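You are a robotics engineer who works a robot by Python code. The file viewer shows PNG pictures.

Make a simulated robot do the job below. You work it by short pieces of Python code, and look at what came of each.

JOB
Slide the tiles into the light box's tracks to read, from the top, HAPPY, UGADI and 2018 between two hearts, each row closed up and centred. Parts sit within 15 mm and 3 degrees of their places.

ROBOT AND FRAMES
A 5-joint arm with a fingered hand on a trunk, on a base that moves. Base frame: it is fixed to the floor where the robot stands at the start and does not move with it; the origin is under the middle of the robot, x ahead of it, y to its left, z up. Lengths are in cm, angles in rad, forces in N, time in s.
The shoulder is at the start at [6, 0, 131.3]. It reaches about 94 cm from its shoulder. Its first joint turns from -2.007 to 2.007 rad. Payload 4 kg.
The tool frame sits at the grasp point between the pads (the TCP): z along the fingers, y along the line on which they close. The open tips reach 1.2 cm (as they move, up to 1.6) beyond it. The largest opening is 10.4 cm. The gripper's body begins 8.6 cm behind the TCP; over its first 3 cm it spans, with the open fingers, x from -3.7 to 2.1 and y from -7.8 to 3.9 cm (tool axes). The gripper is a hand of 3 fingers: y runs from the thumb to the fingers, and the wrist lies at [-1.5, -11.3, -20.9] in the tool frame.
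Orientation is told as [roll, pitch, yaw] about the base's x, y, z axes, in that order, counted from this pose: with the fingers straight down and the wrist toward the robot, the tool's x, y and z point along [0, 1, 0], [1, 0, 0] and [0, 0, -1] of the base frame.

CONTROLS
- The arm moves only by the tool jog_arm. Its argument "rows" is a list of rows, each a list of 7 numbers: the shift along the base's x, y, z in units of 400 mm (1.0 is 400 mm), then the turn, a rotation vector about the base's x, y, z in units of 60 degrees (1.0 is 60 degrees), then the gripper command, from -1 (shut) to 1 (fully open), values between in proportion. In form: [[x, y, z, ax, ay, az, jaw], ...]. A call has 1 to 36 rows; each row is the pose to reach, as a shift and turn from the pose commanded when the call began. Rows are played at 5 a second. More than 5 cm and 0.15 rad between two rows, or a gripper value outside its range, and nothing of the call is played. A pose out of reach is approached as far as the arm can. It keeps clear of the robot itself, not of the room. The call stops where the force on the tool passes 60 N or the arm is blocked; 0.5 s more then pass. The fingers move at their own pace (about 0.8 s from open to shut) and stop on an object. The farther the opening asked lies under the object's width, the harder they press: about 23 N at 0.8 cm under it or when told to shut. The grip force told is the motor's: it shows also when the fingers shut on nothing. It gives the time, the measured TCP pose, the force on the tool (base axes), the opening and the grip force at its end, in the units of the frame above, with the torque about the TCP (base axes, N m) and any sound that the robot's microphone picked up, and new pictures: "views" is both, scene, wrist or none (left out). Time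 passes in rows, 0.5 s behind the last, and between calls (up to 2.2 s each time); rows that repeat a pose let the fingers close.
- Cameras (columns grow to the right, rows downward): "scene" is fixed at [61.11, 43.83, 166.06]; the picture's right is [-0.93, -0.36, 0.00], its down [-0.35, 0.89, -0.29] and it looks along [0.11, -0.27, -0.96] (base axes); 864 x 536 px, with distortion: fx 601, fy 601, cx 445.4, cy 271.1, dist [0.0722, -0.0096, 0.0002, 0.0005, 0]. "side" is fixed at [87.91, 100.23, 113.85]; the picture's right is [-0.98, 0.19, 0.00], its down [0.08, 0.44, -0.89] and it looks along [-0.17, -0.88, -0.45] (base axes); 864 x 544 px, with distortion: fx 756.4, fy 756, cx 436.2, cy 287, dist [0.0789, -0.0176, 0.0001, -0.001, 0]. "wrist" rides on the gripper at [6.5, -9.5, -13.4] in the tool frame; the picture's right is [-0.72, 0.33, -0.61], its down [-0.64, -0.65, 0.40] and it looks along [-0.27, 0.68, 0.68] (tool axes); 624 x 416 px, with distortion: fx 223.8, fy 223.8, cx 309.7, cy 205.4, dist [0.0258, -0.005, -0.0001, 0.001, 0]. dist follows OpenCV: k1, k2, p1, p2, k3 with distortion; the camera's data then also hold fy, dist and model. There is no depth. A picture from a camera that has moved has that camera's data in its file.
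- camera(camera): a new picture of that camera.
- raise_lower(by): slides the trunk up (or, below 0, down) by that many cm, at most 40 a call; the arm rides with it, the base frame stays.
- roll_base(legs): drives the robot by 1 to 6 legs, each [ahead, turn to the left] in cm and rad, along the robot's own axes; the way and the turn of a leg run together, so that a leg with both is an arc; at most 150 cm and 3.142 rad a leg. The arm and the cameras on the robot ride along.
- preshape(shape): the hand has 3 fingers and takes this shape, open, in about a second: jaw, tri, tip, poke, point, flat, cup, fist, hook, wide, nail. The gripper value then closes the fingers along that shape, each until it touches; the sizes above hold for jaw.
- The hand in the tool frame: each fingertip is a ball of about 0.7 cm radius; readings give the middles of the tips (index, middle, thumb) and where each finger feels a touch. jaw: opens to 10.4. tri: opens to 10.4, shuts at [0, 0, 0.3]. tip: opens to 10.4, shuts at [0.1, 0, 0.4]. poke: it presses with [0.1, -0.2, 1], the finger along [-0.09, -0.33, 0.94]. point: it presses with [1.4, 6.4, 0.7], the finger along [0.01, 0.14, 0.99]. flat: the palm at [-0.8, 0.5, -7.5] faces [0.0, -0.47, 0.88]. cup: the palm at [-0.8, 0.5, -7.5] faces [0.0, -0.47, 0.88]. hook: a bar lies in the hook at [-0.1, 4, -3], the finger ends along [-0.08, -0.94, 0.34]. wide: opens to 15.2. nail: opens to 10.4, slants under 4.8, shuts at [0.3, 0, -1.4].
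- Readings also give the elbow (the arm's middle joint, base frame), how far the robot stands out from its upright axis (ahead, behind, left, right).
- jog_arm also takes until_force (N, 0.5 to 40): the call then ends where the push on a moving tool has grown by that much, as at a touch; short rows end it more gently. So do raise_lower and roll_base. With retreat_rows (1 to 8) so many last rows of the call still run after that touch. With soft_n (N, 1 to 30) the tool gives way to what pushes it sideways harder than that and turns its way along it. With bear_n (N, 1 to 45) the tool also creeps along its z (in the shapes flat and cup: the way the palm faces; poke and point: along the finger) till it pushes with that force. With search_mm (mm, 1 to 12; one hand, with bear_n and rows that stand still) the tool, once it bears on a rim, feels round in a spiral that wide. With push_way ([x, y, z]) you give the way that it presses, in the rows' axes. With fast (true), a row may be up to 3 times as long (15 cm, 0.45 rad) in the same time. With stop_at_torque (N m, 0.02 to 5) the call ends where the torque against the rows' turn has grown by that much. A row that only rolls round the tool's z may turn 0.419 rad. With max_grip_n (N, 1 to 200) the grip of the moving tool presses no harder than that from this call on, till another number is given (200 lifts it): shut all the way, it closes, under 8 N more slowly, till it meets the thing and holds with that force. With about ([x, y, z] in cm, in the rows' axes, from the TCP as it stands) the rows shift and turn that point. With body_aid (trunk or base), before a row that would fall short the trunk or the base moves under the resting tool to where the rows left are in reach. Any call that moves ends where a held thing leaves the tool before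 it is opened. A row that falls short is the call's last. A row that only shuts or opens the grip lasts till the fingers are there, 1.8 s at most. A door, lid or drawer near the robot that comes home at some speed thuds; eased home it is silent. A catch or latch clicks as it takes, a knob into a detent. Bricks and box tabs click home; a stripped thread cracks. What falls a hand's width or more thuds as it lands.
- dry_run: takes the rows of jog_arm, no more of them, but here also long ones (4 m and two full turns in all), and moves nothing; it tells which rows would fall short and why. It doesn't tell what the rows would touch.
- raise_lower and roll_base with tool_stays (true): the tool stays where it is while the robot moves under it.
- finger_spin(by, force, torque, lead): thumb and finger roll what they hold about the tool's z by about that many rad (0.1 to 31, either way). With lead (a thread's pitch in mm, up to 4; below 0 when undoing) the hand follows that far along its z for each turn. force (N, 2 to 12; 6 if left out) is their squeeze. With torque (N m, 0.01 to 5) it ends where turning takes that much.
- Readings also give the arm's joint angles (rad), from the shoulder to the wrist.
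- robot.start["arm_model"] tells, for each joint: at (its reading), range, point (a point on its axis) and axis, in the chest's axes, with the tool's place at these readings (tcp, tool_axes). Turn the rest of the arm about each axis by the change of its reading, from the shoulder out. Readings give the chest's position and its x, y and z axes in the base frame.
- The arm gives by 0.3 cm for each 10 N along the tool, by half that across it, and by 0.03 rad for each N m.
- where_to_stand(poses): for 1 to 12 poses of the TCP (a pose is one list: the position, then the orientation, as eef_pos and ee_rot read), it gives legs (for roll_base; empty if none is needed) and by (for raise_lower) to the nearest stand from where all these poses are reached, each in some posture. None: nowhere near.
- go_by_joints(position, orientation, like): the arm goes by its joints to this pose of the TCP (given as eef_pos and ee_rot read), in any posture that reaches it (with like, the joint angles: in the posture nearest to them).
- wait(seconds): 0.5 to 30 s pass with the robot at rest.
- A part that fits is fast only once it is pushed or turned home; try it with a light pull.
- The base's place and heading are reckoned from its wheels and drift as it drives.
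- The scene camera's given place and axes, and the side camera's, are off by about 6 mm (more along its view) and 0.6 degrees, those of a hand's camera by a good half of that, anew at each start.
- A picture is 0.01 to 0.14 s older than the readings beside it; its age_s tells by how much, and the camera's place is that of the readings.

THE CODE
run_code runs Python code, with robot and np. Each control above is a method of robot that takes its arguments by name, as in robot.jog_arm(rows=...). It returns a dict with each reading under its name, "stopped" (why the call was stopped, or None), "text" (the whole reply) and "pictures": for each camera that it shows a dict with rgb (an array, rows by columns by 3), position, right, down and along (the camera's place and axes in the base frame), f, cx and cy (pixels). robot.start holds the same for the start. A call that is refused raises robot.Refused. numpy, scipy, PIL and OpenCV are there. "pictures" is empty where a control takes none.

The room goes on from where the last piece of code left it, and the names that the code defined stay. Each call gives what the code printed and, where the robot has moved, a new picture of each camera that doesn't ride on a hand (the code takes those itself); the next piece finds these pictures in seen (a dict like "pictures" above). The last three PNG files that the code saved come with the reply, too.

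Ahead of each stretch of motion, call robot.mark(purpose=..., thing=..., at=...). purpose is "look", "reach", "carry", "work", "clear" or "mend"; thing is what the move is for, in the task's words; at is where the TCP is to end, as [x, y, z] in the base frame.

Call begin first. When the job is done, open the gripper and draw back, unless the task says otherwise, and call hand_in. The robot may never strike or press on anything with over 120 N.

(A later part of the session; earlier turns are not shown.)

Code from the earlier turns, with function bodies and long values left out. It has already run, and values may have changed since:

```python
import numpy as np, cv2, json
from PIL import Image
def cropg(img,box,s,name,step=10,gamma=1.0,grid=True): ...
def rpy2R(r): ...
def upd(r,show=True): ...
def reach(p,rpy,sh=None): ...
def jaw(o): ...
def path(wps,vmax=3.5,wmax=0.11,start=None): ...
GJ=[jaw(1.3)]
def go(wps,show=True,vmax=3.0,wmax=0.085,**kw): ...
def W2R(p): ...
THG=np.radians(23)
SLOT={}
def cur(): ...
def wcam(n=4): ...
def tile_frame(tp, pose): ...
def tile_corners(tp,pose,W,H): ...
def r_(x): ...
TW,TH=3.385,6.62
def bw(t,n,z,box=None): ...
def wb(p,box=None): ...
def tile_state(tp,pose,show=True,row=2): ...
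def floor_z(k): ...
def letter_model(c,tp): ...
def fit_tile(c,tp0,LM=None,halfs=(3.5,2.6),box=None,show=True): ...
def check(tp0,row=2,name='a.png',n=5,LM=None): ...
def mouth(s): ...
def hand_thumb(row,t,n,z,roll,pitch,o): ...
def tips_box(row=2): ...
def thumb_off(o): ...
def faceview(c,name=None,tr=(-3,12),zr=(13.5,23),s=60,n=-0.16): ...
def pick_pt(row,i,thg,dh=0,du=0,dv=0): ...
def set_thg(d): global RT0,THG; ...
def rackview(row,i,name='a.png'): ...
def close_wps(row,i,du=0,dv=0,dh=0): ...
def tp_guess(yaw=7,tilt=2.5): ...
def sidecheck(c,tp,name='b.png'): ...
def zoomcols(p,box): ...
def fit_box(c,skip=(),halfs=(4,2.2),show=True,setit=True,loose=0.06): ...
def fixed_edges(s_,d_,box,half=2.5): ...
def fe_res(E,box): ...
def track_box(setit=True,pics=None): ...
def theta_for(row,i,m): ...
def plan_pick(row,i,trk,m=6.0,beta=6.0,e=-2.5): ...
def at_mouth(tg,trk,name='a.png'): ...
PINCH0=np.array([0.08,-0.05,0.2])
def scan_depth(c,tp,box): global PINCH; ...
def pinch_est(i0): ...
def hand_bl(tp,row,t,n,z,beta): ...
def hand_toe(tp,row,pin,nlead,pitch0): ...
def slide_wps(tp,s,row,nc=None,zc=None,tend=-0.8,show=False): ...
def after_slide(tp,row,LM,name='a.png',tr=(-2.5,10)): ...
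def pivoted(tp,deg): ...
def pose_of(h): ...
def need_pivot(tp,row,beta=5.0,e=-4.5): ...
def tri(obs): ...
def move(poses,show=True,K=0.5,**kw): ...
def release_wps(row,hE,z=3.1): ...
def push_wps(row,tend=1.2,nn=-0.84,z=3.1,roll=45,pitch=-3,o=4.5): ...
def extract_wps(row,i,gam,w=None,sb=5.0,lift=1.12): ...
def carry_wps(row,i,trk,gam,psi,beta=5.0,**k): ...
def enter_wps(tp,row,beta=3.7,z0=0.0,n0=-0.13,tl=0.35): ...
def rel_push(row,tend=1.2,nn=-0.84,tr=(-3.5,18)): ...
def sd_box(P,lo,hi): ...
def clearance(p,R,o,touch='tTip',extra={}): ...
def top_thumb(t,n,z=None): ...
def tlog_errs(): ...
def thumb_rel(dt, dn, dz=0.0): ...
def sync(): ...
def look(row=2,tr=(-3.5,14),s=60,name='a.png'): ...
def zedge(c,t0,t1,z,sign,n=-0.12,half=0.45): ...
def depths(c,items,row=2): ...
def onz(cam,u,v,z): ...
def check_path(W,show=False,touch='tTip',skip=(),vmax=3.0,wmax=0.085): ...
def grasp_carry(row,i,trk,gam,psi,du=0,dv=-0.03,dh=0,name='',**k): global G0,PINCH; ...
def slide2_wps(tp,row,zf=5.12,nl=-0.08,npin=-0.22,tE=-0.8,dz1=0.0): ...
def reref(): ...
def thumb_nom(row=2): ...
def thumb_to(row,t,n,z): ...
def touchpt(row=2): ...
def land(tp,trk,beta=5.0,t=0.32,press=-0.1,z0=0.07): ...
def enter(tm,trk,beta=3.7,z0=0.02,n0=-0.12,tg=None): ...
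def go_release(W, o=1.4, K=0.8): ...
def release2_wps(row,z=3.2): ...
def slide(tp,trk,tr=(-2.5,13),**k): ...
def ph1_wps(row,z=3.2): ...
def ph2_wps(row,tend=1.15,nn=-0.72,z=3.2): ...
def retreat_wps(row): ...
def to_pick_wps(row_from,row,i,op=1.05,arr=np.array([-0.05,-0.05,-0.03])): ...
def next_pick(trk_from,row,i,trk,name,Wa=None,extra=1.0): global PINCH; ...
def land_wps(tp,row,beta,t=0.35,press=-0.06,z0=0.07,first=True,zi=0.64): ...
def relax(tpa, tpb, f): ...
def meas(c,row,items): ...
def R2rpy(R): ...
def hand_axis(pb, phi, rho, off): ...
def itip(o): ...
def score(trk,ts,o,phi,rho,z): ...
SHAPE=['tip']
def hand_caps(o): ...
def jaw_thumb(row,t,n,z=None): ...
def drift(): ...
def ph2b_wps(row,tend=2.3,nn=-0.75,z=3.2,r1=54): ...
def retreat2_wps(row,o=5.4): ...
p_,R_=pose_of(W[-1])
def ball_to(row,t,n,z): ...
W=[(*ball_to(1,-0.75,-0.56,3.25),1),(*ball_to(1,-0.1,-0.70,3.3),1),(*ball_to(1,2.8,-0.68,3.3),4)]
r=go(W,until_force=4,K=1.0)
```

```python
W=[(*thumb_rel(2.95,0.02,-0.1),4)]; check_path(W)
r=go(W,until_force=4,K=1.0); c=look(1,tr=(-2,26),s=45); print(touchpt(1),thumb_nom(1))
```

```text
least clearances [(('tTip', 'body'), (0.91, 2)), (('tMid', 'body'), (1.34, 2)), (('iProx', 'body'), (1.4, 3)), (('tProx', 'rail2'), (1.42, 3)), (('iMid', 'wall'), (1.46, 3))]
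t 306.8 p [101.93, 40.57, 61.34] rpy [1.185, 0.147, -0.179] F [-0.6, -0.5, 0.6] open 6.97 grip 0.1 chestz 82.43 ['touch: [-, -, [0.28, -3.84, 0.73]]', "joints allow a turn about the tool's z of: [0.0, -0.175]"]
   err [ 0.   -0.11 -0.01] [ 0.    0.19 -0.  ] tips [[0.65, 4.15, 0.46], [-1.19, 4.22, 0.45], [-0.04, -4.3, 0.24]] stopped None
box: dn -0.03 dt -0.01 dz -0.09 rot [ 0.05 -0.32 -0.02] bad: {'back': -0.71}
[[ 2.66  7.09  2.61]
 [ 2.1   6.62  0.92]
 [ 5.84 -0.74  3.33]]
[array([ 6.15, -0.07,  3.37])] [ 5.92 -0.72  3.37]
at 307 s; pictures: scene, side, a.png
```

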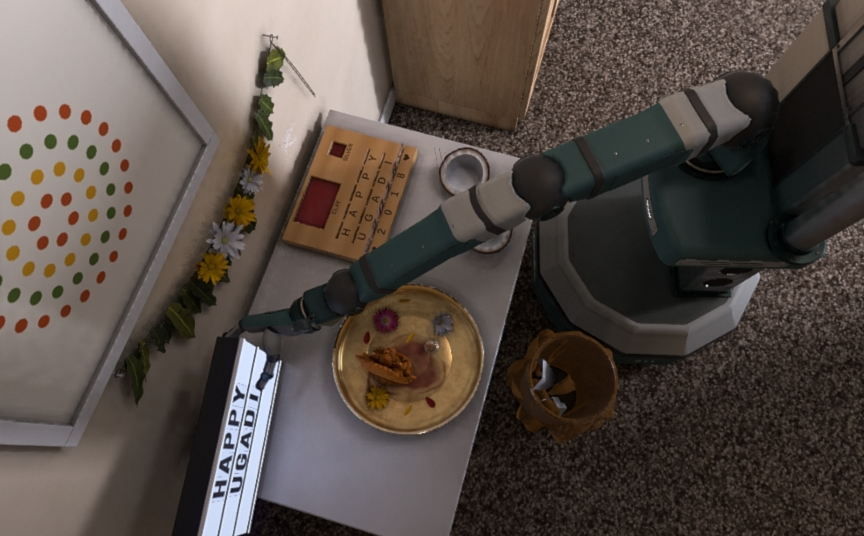

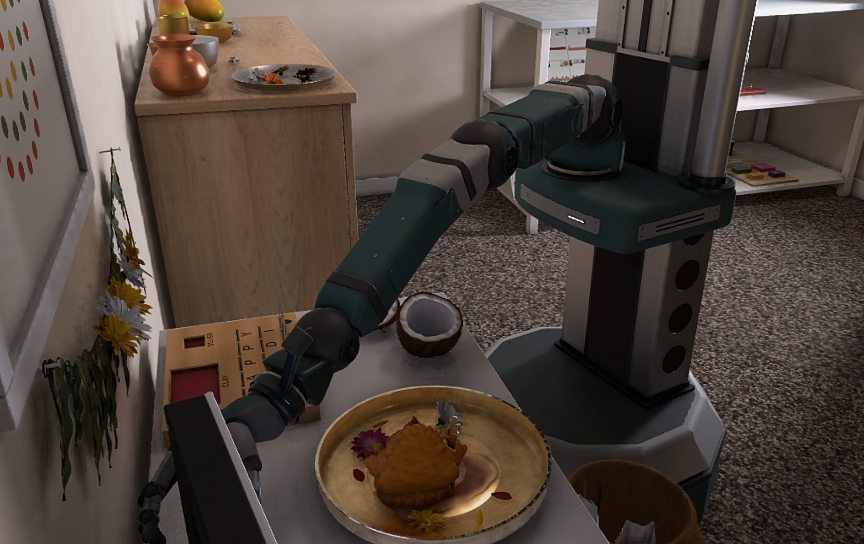

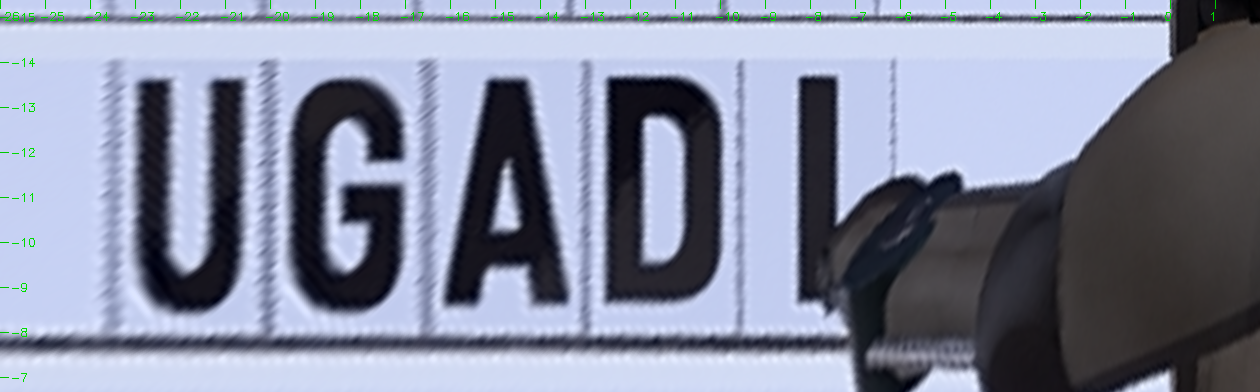

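```python
reref(); c=wcam(4); fit_box(c); sync()
W=[(*thumb_rel(-0.3,-0.5,0.03),1),(*jaw_thumb(1,-2.0,-2.0,3.9),4),(bw(-10.0,-0.8,13.5),np.radians(48),np.radians(0),1.0,None)]
check_path(W)
robot.mark(purpose='clear',thing='row UGADI',at=list(map(float,W[-1][0])))
r=go(W,K=0.8)
r=upd(robot.preshape(shape='tip')); SHAPE[0]='tip'; GJ[0]=1.0; sync()
print(r['fingertips'],r['opening'],drift())
s_,d_=track_box(True)
print({k:v for k,v in SLOT.items() if k[0]==2})
PINCH=PINCH0.copy(); gam,psi=plan_pick(2,0,0,m=6,beta=5,e=-6); gam+=1.0
W=[(pick_pt(2,0,THG,9.4),THG,0,jaw(1.05),None)]; check_path(W,True)
```

```text
box: dn -0.07 dt -0.01 dz -0.10 rot [ 0.04 -0.3   0.01] bad: {'back': -0.81}
least clearances [(('mMid', 'body'), (1.32, 0)), (('tTip', 'body'), (1.43, 0)), (('iProx', 'body'), (1.49, 0)), (('mTip', 'body'), (1.5, 1)), (('mProx', 'body'), (1.56, 0))]
t 309.4 p [101.61, 26.24, 64.38] rpy [0.844, -0.006, -0.161] F [-0.4, -0.4, -0.3] open 9.82 grip 0.0 chestz 82.43 ["joints allow a turn about the tool's z of: [0.0, 0.0]"]
   err [-0.16  0.02  0.05] [ 0.38 -0.41  0.06] tips [[0.62, 5.67, 0.34], [-1.11, 5.88, 0.39], [-0.01, -6.07, 0.19]] stopped None
t 310.3 p [101.61, 26.24, 64.35] rpy [0.844, -0.006, -0.161] F [-0.1, 0.0, -0.4] open 10.43 grip 0.1 chestz 82.43 []
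[[0.03, 5.93, 0.17], [-0.91, -0.42, -4.18], [-0.01, -6.07, 0.19]] 10.43 (np.float64(-0.013749999999999998), [-0.039531250000000004, 0.06703125])
box moved: n 1.237 t 1.704 yaw 2.32 {}
{(2, 0): ('v', -10.774999999999999, 1.31), (2, 1): ('2', -6.465, 1.31), (2, 2): ('0', -2.155, 1.31), (2, 3): ('1', 2.155, 1.31), (2, 4): ('8', 6.465, 1.31), (2, 5): ('v', 10.774999999999999, 1.31)}
theta 25.3 gamma 3.6
0 [-10.8  -1.7  13.6] [47. -0. -9.] reach 59.1 [(('iProx', 'flowers'), 3.33), (('iMid', 'flowers'), 3.54), (('palm', 'flowers'), 4.89)]
1 [-12.8  -3.7  13.9] [44. -0. -8.] reach 57.1 [(('iMid', 'flowers'), 4.48), (('iProx', 'flowers'), 4.48), (('iTip', 'flowers'), 5.59)]
2 [-15.7  -6.4  14.3] [39. -0. -7.] reach 54.4 [(('iMid', 'flowers'), 6.7), (('iProx', 'flowers'), 6.7), (('iTip', 'rack'), 7.0)]
3 [-18.8  -9.3  14.8] [34. -0. -6.] reach 51.6 [(('iTip', 'rack'), 6.27), (('iMid', 'rack'), 7.05), (('tTip', 'rack'), 7.13)]
4 [-21.6 -12.   15.3] [30. -0. -4.] reach 49.2 [(('iTip', 'rack'), 6.44), (('tTip', 'rack'), 6.48), (('iMid', 'rack'), 7.49)]
5 [-23.7 -14.   15.6] [27. -0. -3.] reach 47.5 [(('iTip', 'rack'), 6.75), (('tTip', 'rack'), 6.77), (('iMid', 'rack'), 7.85)]
6 [-24.5 -14.7  15.8] [25.  0. -2.] reach 46.8 [(('iTip', 'rack'), 6.88), (('tTip', 'rack'), 6.9), (('iMid', 'rack'), 7.98)]
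least clearances [(('iProx', 'flowers'), (3.33, 0)), (('iMid', 'flowers'), (3.54, 0)), (('palm', 'flowers'), (4.89, 0)), (('iMid', 'wall'), (5.05, 0)), (('iTip', 'flowers'), (5.14, 0))]
at 310 s; pictures: scene, side
```

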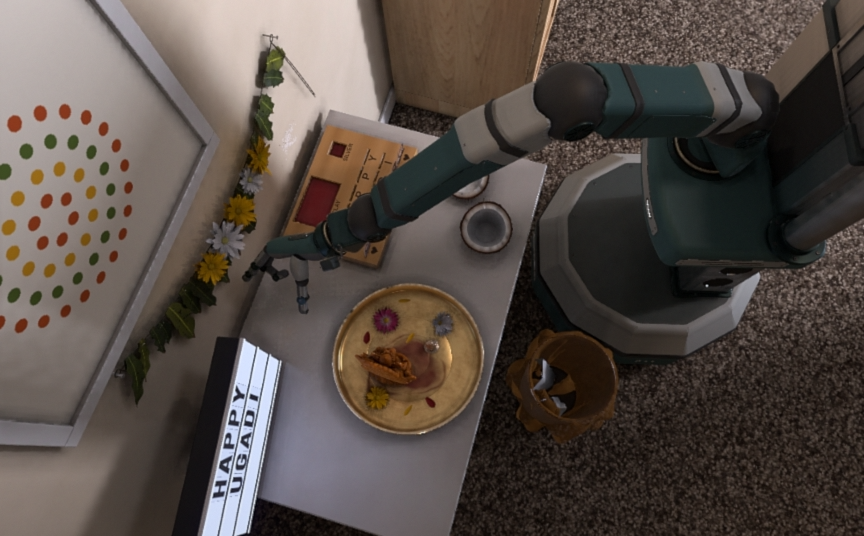

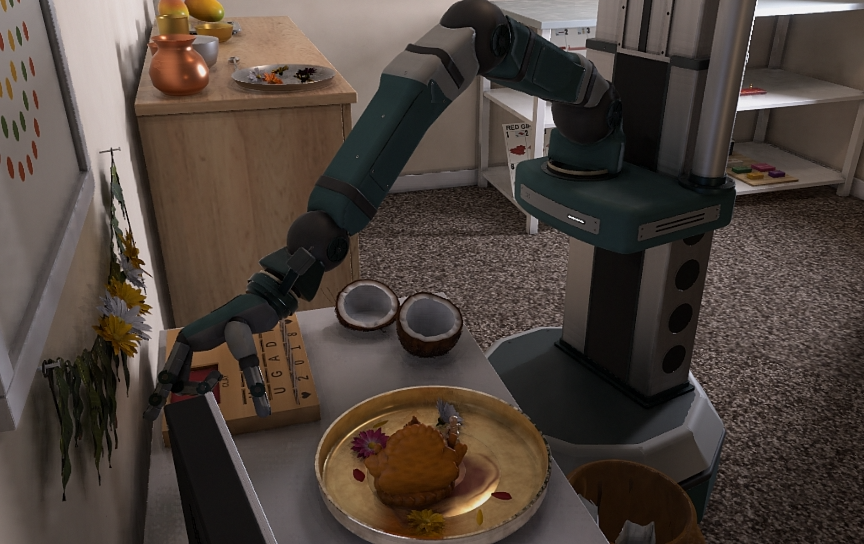

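```python
robot.mark(purpose='reach',thing='first heart tile',at=list(map(float,pick_pt(2,0,THG,0))))
r=go(W,K=0.8)
dz=(pick_pt(2,0,THG,2.3)-cur()[0])[2]; print(dz, r['opening'])
r=upd(robot.raise_lower(by=float(dz))); sync()
print(W2R(cur()[0]+cur()[1]@PINCH), r['opening'])
c=rackview(2,0)
```

```text
t 312.3 p [92.2, 8.57, 66.69] rpy [0.444, -0.006, -0.033] F [-0.5, 0.4, 0.6] open 1.81 grip 0.1 chestz 82.43 ["joints allow a turn about the tool's z of: [0.0, 0.0]"]
   err [ 0.11 -0.06  0.02] [ 0.1  -0.37  0.07] tips [[0.1, 1.54, 0.42], [-0.9, -0.37, -4.7], [0.01, -1.8, 0.36]] stopped None
-7.122495531932792 1.81
t 313.8 p [92.31, 8.54, 59.7] rpy [0.444, -0.006, -0.033] F [0.7, 0.0, 0.4] open 1.2 grip 0.1 chestz 75.14 []
[-9.57  1.5   5.95] 1.2
pinch in rack [-9.57  1.5   5.95] slot ('v', -10.774999999999999, 1.31) misalign 6.1
at 314 s; pictures: scene, side, a.png
```

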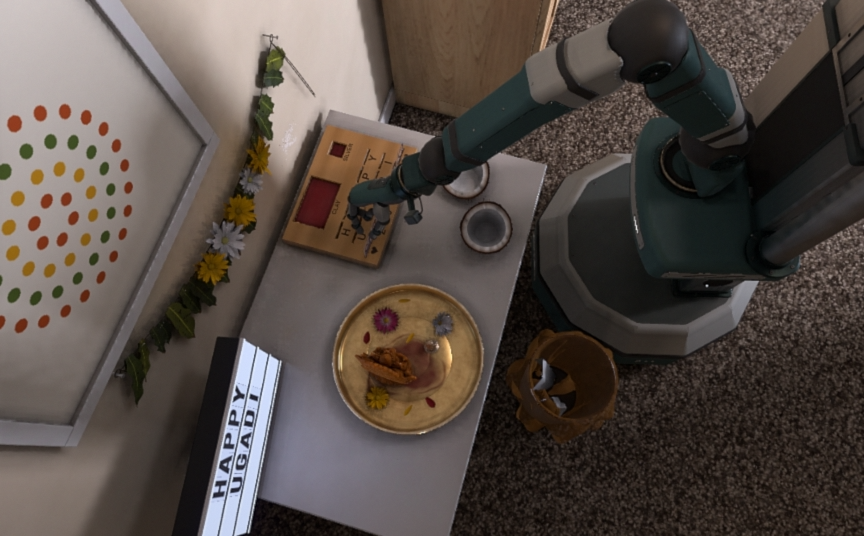

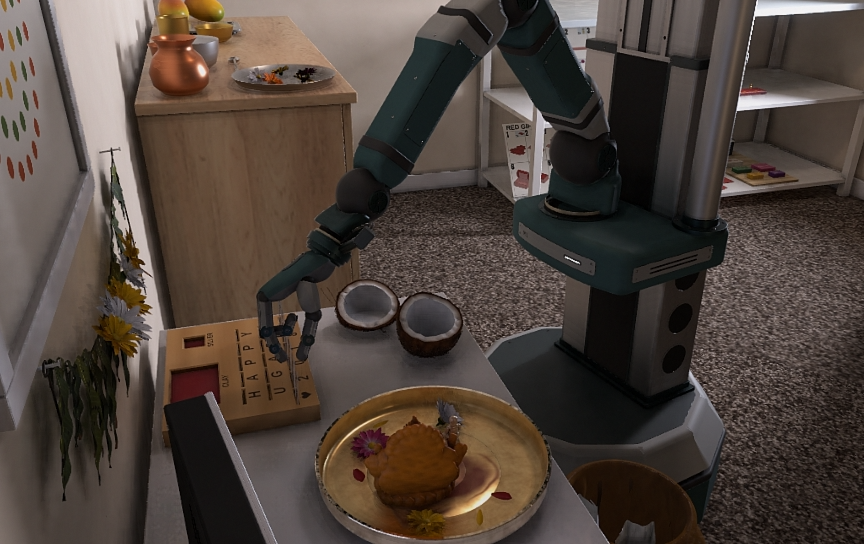

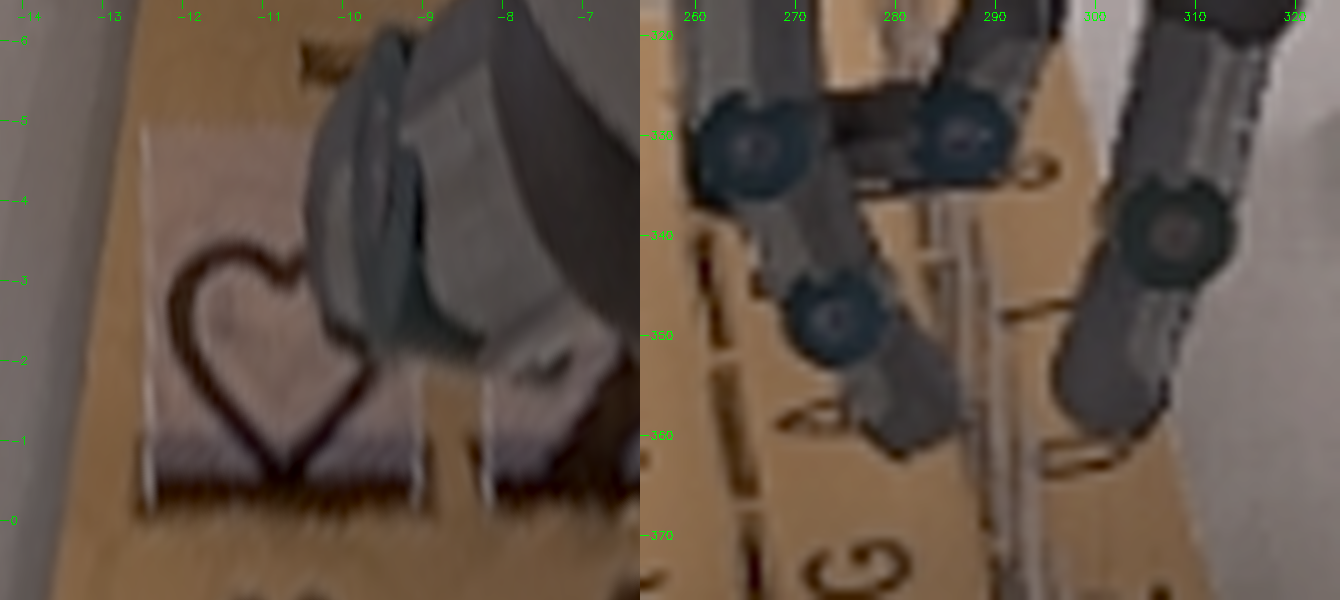

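```python
W=[(pick_pt(2,0,THG,0.05,0,0.1)-np.array([-0.05,-0.05,-0.03]),THG,0,jaw(1.05),3)]
r=go(W,K=0.8); c=rackview(2,0)
```

```text
t 314.8 p [92.24, 8.83, 57.17] rpy [0.441, 0.005, -0.033] F [0.5, 0.2, 0.3] open 1.2 grip 0.1 chestz 75.14 ["joints allow a turn about the tool's z of: [0.0, 0.0]"]
   err [ 0.02  0.11 -0.16] [-0.02  0.22  0.  ] tips [[0.1, 1.18, 0.34], [-0.9, -0.37, -4.7], [0.06, -1.24, 0.28]] stopped None
pinch in rack [-9.86  1.49  3.47] slot ('v', -10.774999999999999, 1.31) misalign 6.1
at 315 s; pictures: scene, side, a.png
```

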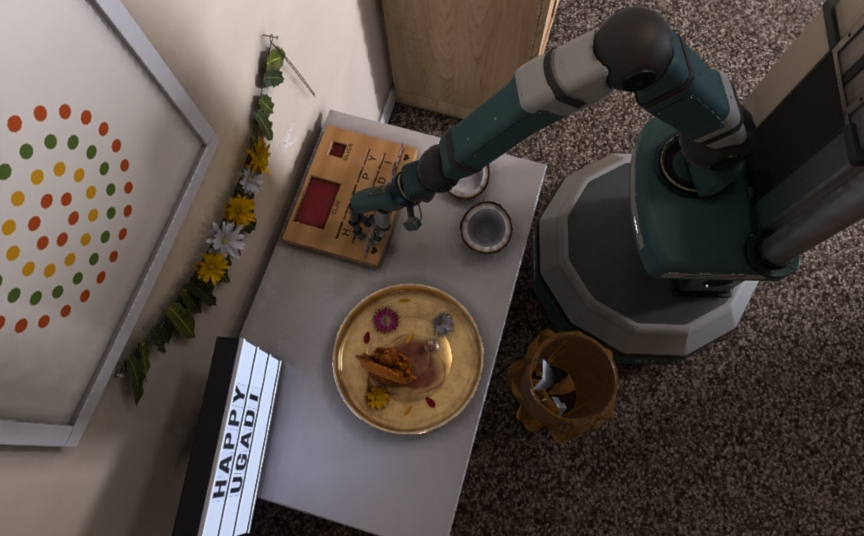

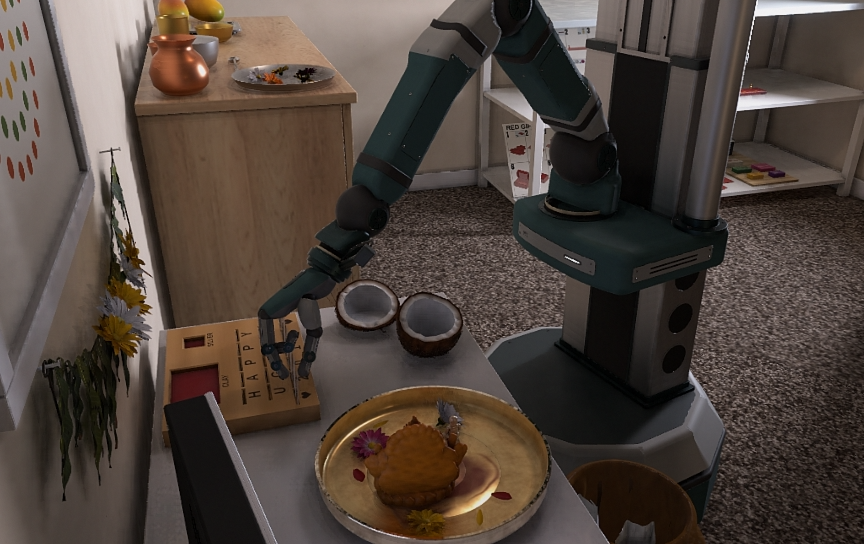

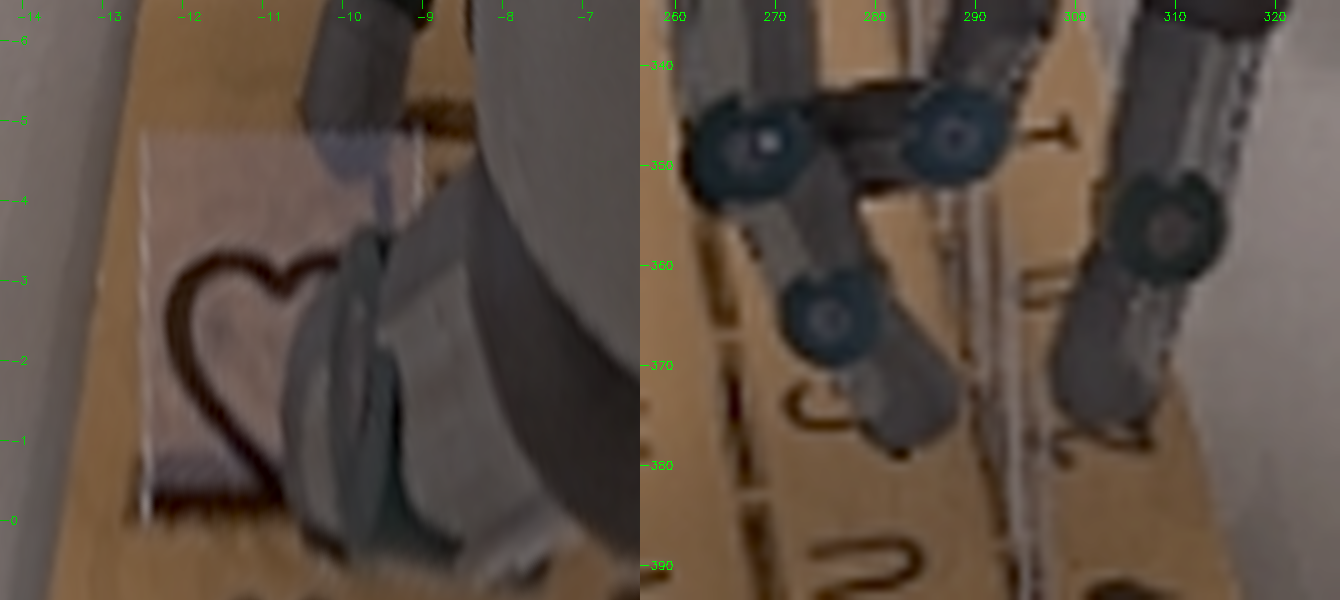

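```python
Wc,tg=carry_wps(2,0,0,gam,psi,sb=6.0)
for p,q,g in path(Wc,3.0,0.085):
    R=rpy2R(q); cs=np.array(tile_corners(tg,(p,R))) if False else None
    cc,Q=tile_frame(tg,(p,R)); lo=[wb(cc+Q@np.array([0,a*TW/2,-TH/2])) for a in (-1,1)]
    print(np.round(wb(p),1),np.round(np.degrees(q)),'bottom',np.round(lo[0],1),np.round(lo[1],1),'reach %.1f'%reach(p,q),clearance(p,R,0)[:2])
print(floor_z(0))
```

```text
extract: w 2.57 sideways -0.99
[-24.3 -14.5   6.7] [25.  0. -2.] bottom [-25.3 -15.    1.6] [-22.  -14.3   1.4] reach 47.0 [(('iTip', 'rack'), -2.21), (('tTip', 'rack'), -2.19)]
[-24.2 -14.5   7.2] [25.  0. -2.] bottom [-25.2 -14.9   2.1] [-21.9 -14.3   1.9] reach 47.0 [(('iTip', 'rack'), -1.72), (('tTip', 'rack'), -1.7)]
[-23.8 -14.4   7.3] [25.  0. -1.] bottom [-24.8 -14.9   2.3] [-21.5 -14.2   2. ] reach 47.2 [(('iTip', 'rack'), -1.57), (('tTip', 'rack'), -1.55)]
[-23.4 -14.3   7.4] [25.  0. -1.] bottom [-24.4 -14.8   2.4] [-21.1 -14.1   2.1] reach 47.4 [(('iTip', 'rack'), -1.45), (('tTip', 'rack'), -1.43)]
[-23.4 -14.3   7.6] [25.  0. -1.] bottom [-24.4 -14.8   2.6] [-21.1 -14.1   2.3] reach 47.4 [(('iTip', 'rack'), -1.25), (('tTip', 'rack'), -1.23)]
[-23.4 -14.3   8.3] [25.  0. -1.] bottom [-24.4 -14.8   3.2] [-21.1 -14.1   2.9] reach 47.5 [(('iTip', 'rack'), -0.62), (('tTip', 'rack'), -0.6)]
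[-23.4 -14.3   9.2] [25.  0. -1.] bottom [-24.4 -14.8   4.2] [-21.1 -14.1   3.9] reach 47.5 [(('iTip', 'rack'), 0.33), (('tTip', 'rack'), 0.35)]
[-22.9 -14.3  10.7] [25.  0. -1.] bottom [-23.9 -14.7   5.6] [-20.6 -14.1   5.3] reach 47.8 [(('iTip', 'rack'), 1.77), (('tTip', 'rack'), 1.79)]
[-22.  -14.1  11.6] [25.  0.  0.] bottom [-23.  -14.5   6.6] [-19.6 -13.9   6.3] reach 48.4 [(('iTip', 'rack'), 2.73), (('tTip', 'rack'), 2.75)]
[-20.8 -13.1  11.5] [26. -0.  1.] bottom [-21.7 -13.5   6.4] [-18.4 -12.9   6.2] reach 49.6 [(('iTip', 'rack'), 2.71), (('tTip', 'rack'), 2.77)]
[-19.2 -11.   11.1] [27. -0.  1.] bottom [-20.1 -11.4   6.1] [-16.8 -10.9   5.9] reach 51.8 [(('iTip', 'rack'), 3.1), (('tTip', 'rack'), 3.22)]
[-17.4  -8.4  10.6] [28. -0.  1.] bottom [-18.2  -8.8   5.6] [-14.9  -8.2   5.4] reach 54.5 [(('iMid', 'rack'), 4.07), (('iTip', 'rack'), 4.1)]
[-15.5  -5.8  10. ] [29. -0.  0.] bottom [-16.2  -6.1   4.9] [-12.8  -5.5   4.9] reach 57.2 [(('mMid', 'rack'), 4.32), (('mProx', 'rack'), 4.32)]
[-13.5  -3.6   9.4] [31. -1.  0.] bottom [-14.   -3.8   4.3] [-10.7  -3.3   4.3] reach 59.6 [(('mMid', 'rack'), 5.06), (('mProx', 'rack'), 5.06)]
[-11.5  -2.4   8.8] [32. -1.  1.] bottom [-12.   -2.6   3.7] [-8.6 -2.   3.8] reach 61.1 [(('palm', 'flowers'), 5.47), (('iProx', 'flowers'), 5.51)]
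[-9.3 -1.9  8. ] [33. -1.  1.] bottom [-9.6 -2.   2.9] [-6.3 -1.5  3. ] reach 62.2 [(('palm', 'flowers'), 5.61), (('iProx', 'flowers'), 5.73)]
[-6.9 -1.4  7. ] [34. -1.  2.] bottom [-7.1 -1.5  1.9] [-3.8 -1.   2.1] reach 63.4 [(('iTip', 'rail1'), 6.02), (('iTip', 'body'), 6.06)]
[-4.9 -1.1  6.2] [35. -2.  3.] bottom [-5.2 -1.1  1.1] [-1.8 -0.7  1.3] reach 64.3 [(('iTip', 'body'), 4.1), (('iTip', 'rail1'), 4.17)]
[-4.2 -0.9  5.9] [35. -2.  3.] bottom [-4.3 -1.   0.7] [-1.  -0.6  1. ] reach 64.7 [(('iTip', 'body'), 3.31), (('iTip', 'rail1'), 3.49)]
0.49661684932712213
at 315 s; pictures: none, as the robot has not moved
```

```python
c,tp,tg=grasp_carry(2,0,0,gam,psi,dv=0.12,dh=0.05,name='first heart tile',sb=5.5); LM=letter_model(c,tp)
```

```text
t 316.4 p [92.08, 8.46, 57.38] rpy [0.44, 0.003, -0.033] F [0.1, -0.6, 0.7] open 0.01 grip 2.5 chestz 75.15 ['mean force: [0.13, -0.22, 0.41]', 'touch: [[0.2, 0.1, 0.38], -, [0.16, 0.0, 0.28]]', "joints allow a turn about the tool's z of: [0.0, 0.0]"]
   err [-0.06 -0.19  0.06] [-0.09  0.14 -0.04] tips [[0.2, 0.55, 0.52], [-0.93, -0.41, -5.23], [0.04, -0.6, 0.33]] stopped None
pinch in rack [-9.52  1.35  3.66] slot ('v', -10.774999999999999, 1.31) misalign 6.1
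PINCH [0.18 0.04 0.37]
extract: w 2.76 sideways -0.95
least clearances [(('iTip', 'rack'), (-2.04, 0)), (('tTip', 'rack'), (-2.02, 0)), (('iMid', 'rack'), (-0.94, 0)), (('tMid', 'rack'), (-0.42, 0)), (('mTip', 'rack'), (0.47, 0))]
t 320.7 p [100.16, 31.28, 56.87] rpy [0.613, -0.031, 0.05] F [-0.6, 0.2, 0.5] open 0.01 grip 2.9 chestz 75.14 ['touch: [[-0.05, 0.1, 0.36], -, [0.1, 0.02, 0.42]]', "joints allow a turn about the tool's z of: [0.0, 0.0]"]
   err [ 0.09 -0.15 -0.07] [ 0.03 -0.1   0.05] tips [[0.2, 0.55, 0.52], [-0.9, -0.43, -5.28], [0.04, -0.6, 0.33]] stopped None
PINCH [0.12 0.05 0.38]
box: dn 0.12 dt -0.12 dz -0.06 rot [-0.03  0.04 -0.06] bad: {}
tile: in-plane -3.7 tilt 1.7 yaw 9.3 | pinch 0.66 from right, 1.48 from top | mad 0.13 out 1 n [9, 5, 8, 8] 0
  BL [-1.05 -0.75  0.42] TL [-1.7  -0.98  7.01] pinch [-4.27 -1.05  5.27] beta 5.7 toe-out -2.5
beta 3.5 toe-out -1.0 [32.59 -0.32]
beta 5 toe-out -2.3 [34.07 -0.08]
at 321 s; pictures: scene, side, b.png, a.png
```

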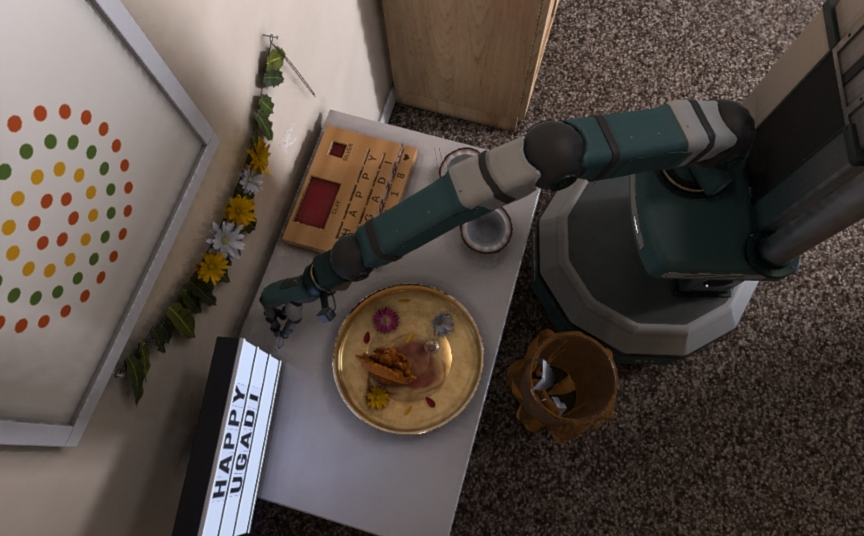

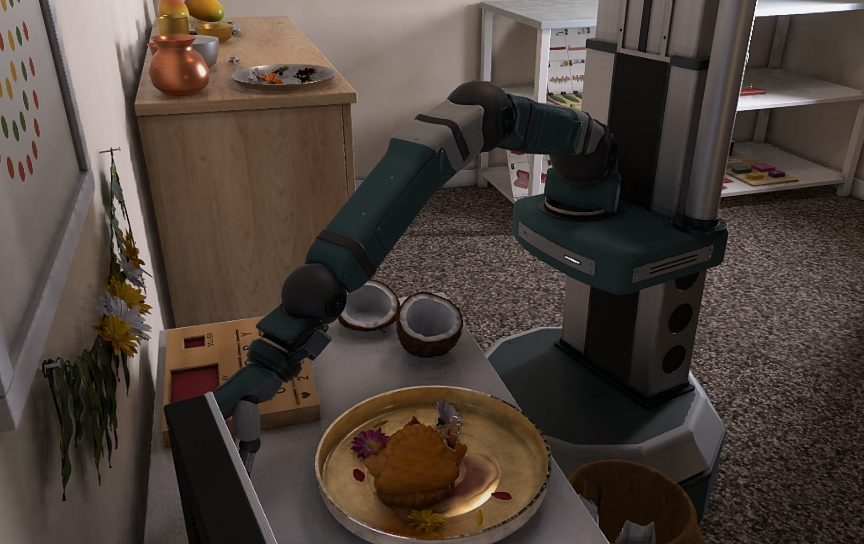

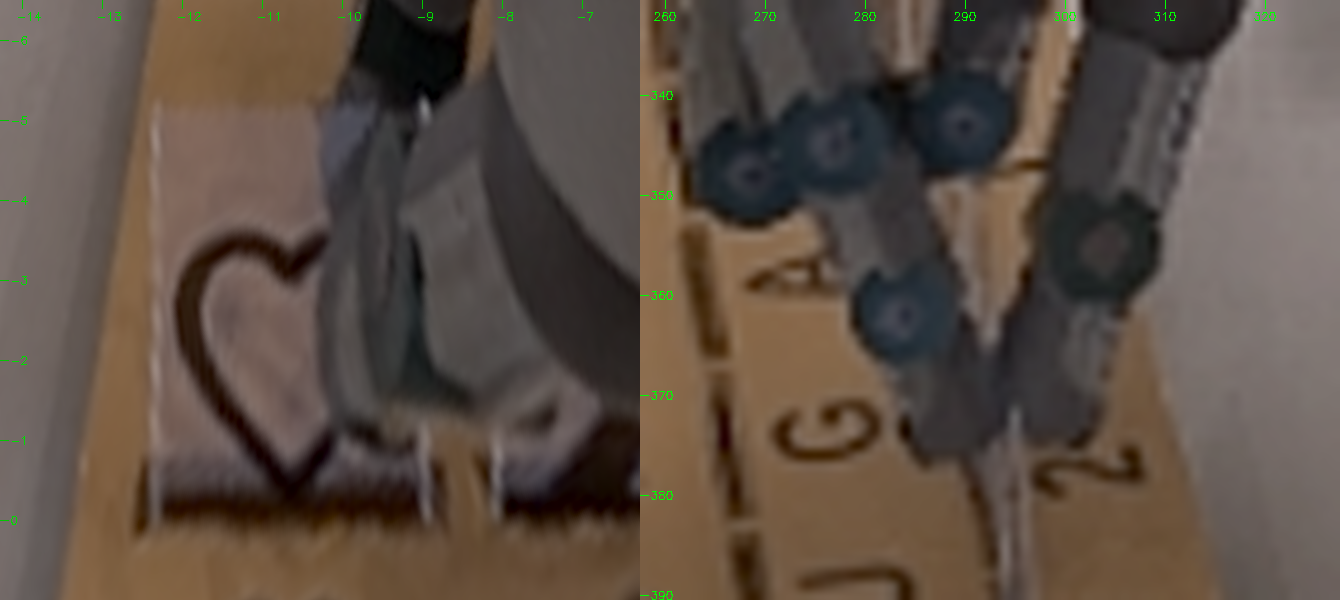

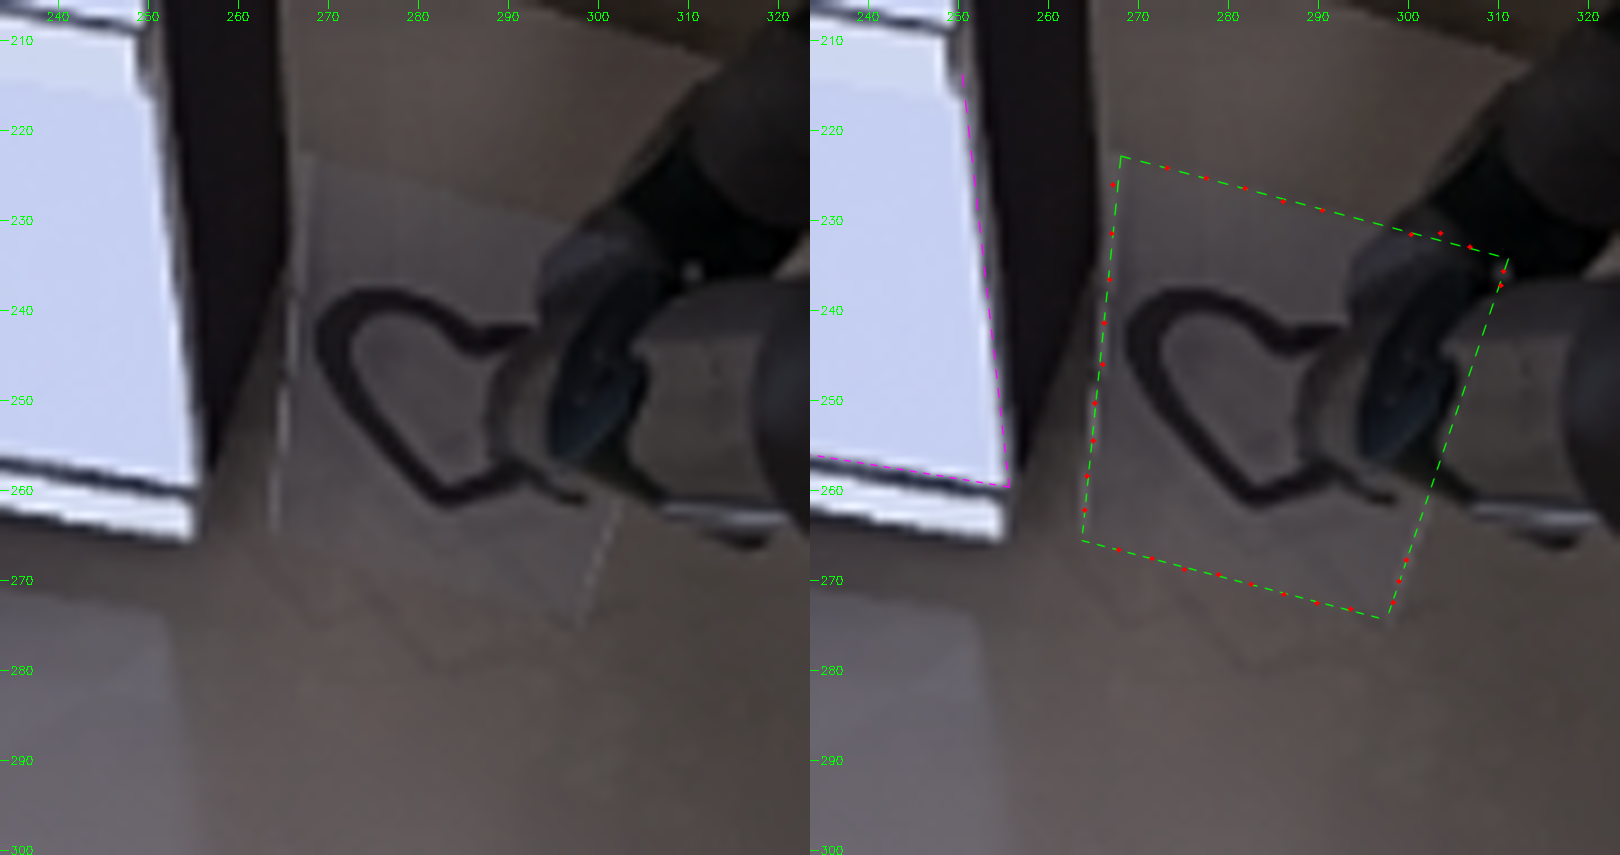

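```python
c=wcam(16); fit_box(c); tpb=fit_tile(c,tp,halfs=(3.5,2.6)); s=tile_state(tpb,c['pose'],row=0)
im=cropg(c['rgb'],(245,210,325,290),12,None,gamma=0.55); Image.fromarray(im).save('a.png')
```

```text
box: dn 0.11 dt -0.12 dz -0.06 rot [-0.03  0.04 -0.06] bad: {}
tile: in-plane -3.7 tilt 1.7 yaw 9.1 | pinch 0.66 from right, 1.47 from top | mad 0.11 out 1 n [9, 5, 8, 8] 0
  BL [-1.05 -0.74  0.41] TL [-1.7  -0.97  7.  ] pinch [-4.27 -1.05  5.27] beta 5.7 toe-out -2.7
at 321 s; pictures: a.png
```

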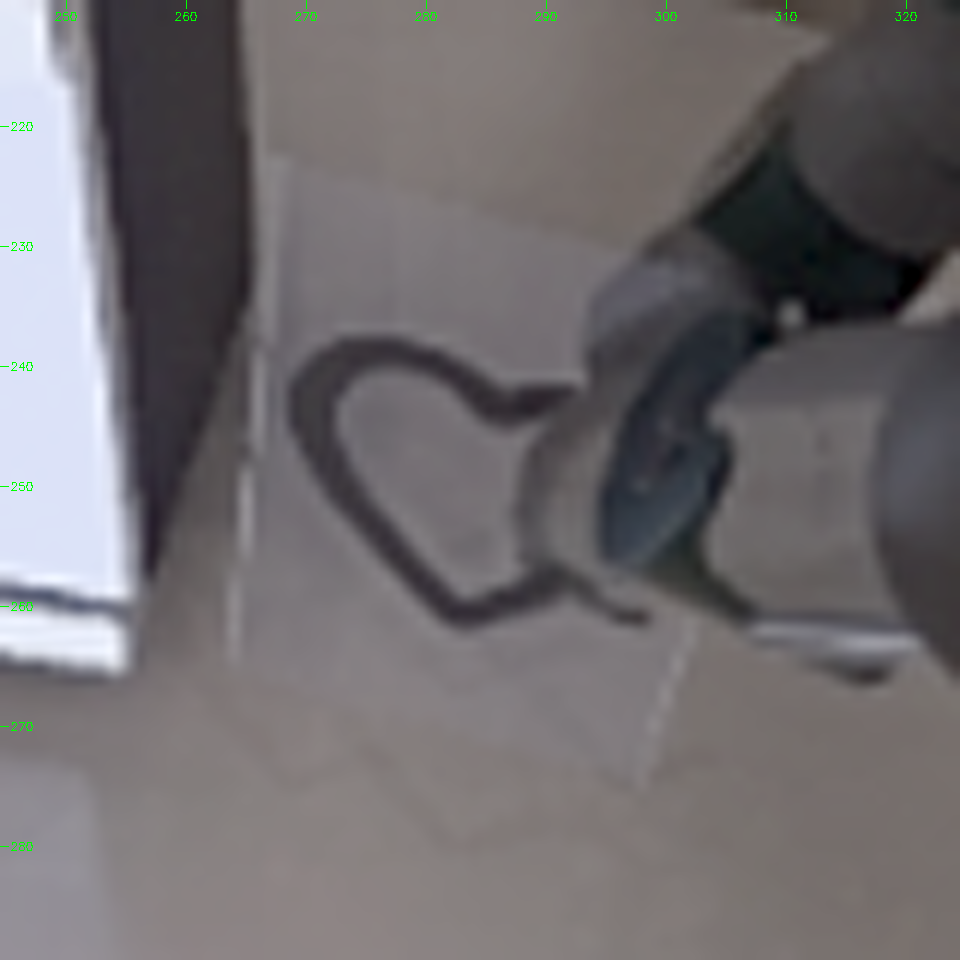

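```python
tp=tpb; LM=letter_model(c,tp)
W=land_wps(tp,0,5.2,t=0.36,press=-0.05,z0=0.08); check_path(W)
c,tp1,s=land(tp,0,beta=5.2,t=0.36,press=-0.05,z0=0.08)
```

```text
least clearances [(('iTip', 'body'), (2.21, 6)), (('tTip', 'rail1'), (2.3, 3)), (('iTip', 'rail1'), (2.39, 2)), (('tTip', 'body'), (2.81, 6)), (('iMid', 'body'), (3.02, 6))]
t 322.7 p [100.65, 33.12, 56.69] rpy [0.601, 0.0, 0.054] F [-0.5, 0.6, 0.2] open 0.01 grip 3.5 chestz 75.14 ['touch: [[0.08, 0.13, 0.38], -, [0.04, 0.09, 0.42]]', "joints allow a turn about the tool's z of: [0.0, 0.0]"]
   err [-0.02  0.11  0.05] [0.13 0.01 0.05] tips [[0.2, 0.55, 0.52], [-0.9, -0.43, -5.28], [0.04, -0.6, 0.33]] stopped None
box: dn 0.12 dt -0.05 dz -0.14 rot [-0.05  0.08 -0.07] bad: {}
tile: in-plane -3.2 tilt 2.1 yaw 11.3 | pinch 0.67 from right, 1.46 from top | mad 0.06 out 1 n [0, 5, 8, 6] 20
  BL [ 0.47 -0.14  0.27] TL [-0.19 -0.12  6.85] pinch [-2.75 -0.14  5.13] beta 5.8 toe-out -0.4
(array([ 0.  , -0.14,  0.22]), array([ 0.  , -0.12,  6.87]))
at 323 s; pictures: scene, side, a.png
```

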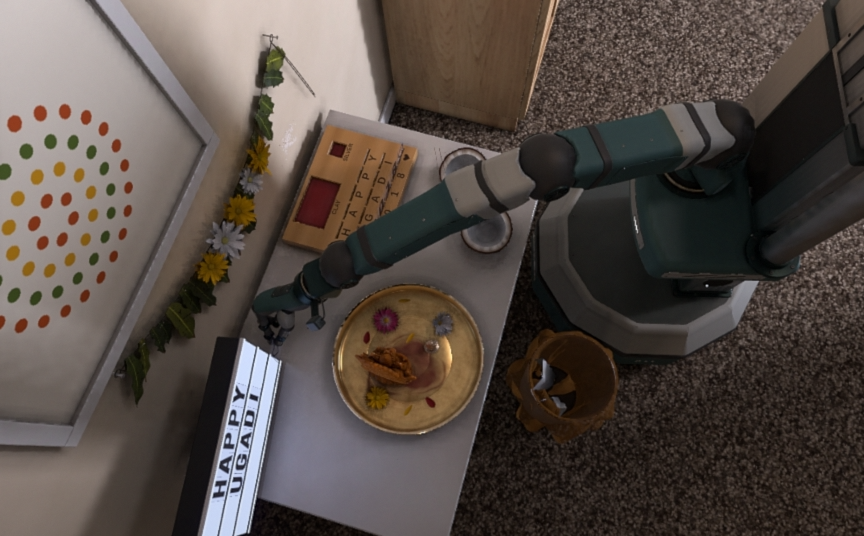

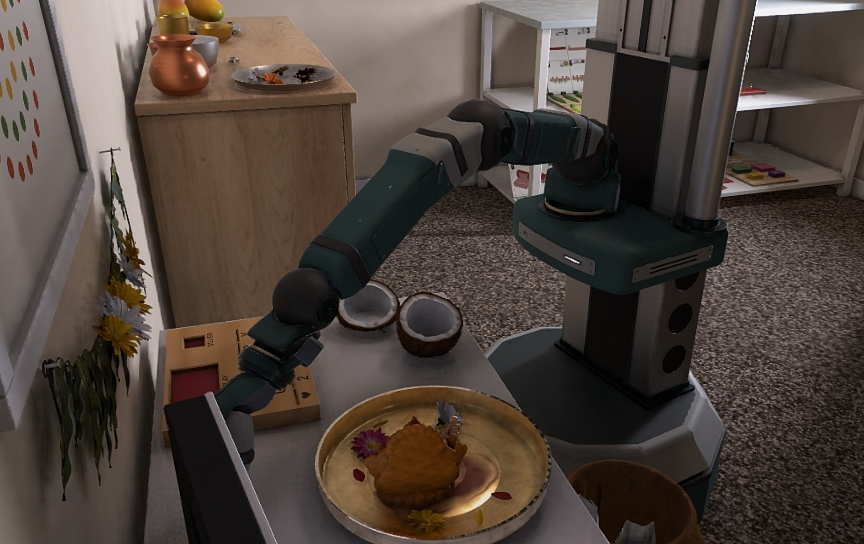

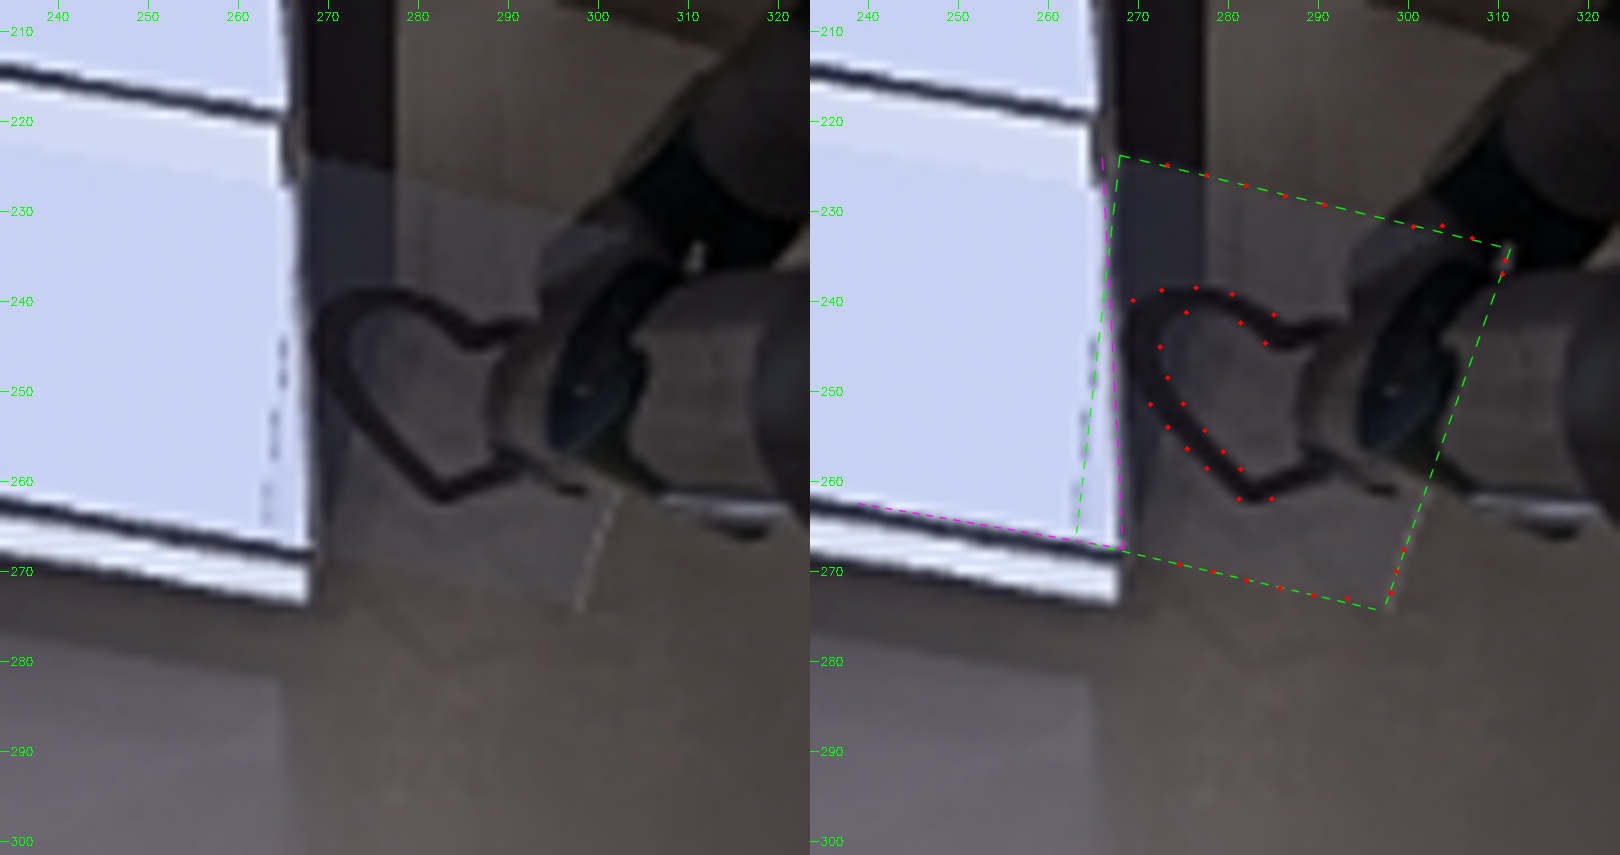

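```python
tm=0.5*tp+0.5*tp1
We=enter_wps(tm,0,beta=4.2,z0=0.08,n0=-0.14)
r=go(We[:1],until_force=4,K=0.8)
c,tp1b,s=check(tm,0,'a.png',LM=LM,n=8); print(mouth(s))
```

```text
t 323.7 p [100.57, 33.19, 56.67] rpy [0.578, -0.003, 0.071] F [0.1, -0.1, 0.0] open 0.01 grip 2.9 chestz 75.15 ['touch: [[0.1, 0.1, 0.38], -, [0.15, 0.0, 0.44]]', "joints allow a turn about the tool's z of: [0.0, 0.0]"]
   err [-0.05  0.06  0.08] [ 0.11  0.07 -0.05] tips [[0.2, 0.55, 0.52], [-0.9, -0.43, -5.28], [0.04, -0.6, 0.33]] stopped None
box: dn 0.12 dt -0.03 dz -0.07 rot [-0.02  0.07 -0.13] bad: {}
tile: in-plane -1.5 tilt 1.7 yaw 10.2 | pinch 0.66 from right, 1.47 from top | mad 0.05 out 1 n [0, 5, 8, 6] 18
  BL [ 0.61 -0.16  0.25] TL [-0.11 -0.16  6.83] pinch [-2.66 -0.18  5.07] beta 6.3 toe-out -0.4
(array([ 0.  , -0.16,  0.18]), array([-0.  , -0.16,  6.84]))
at 324 s; pictures: scene, side, a.png
```

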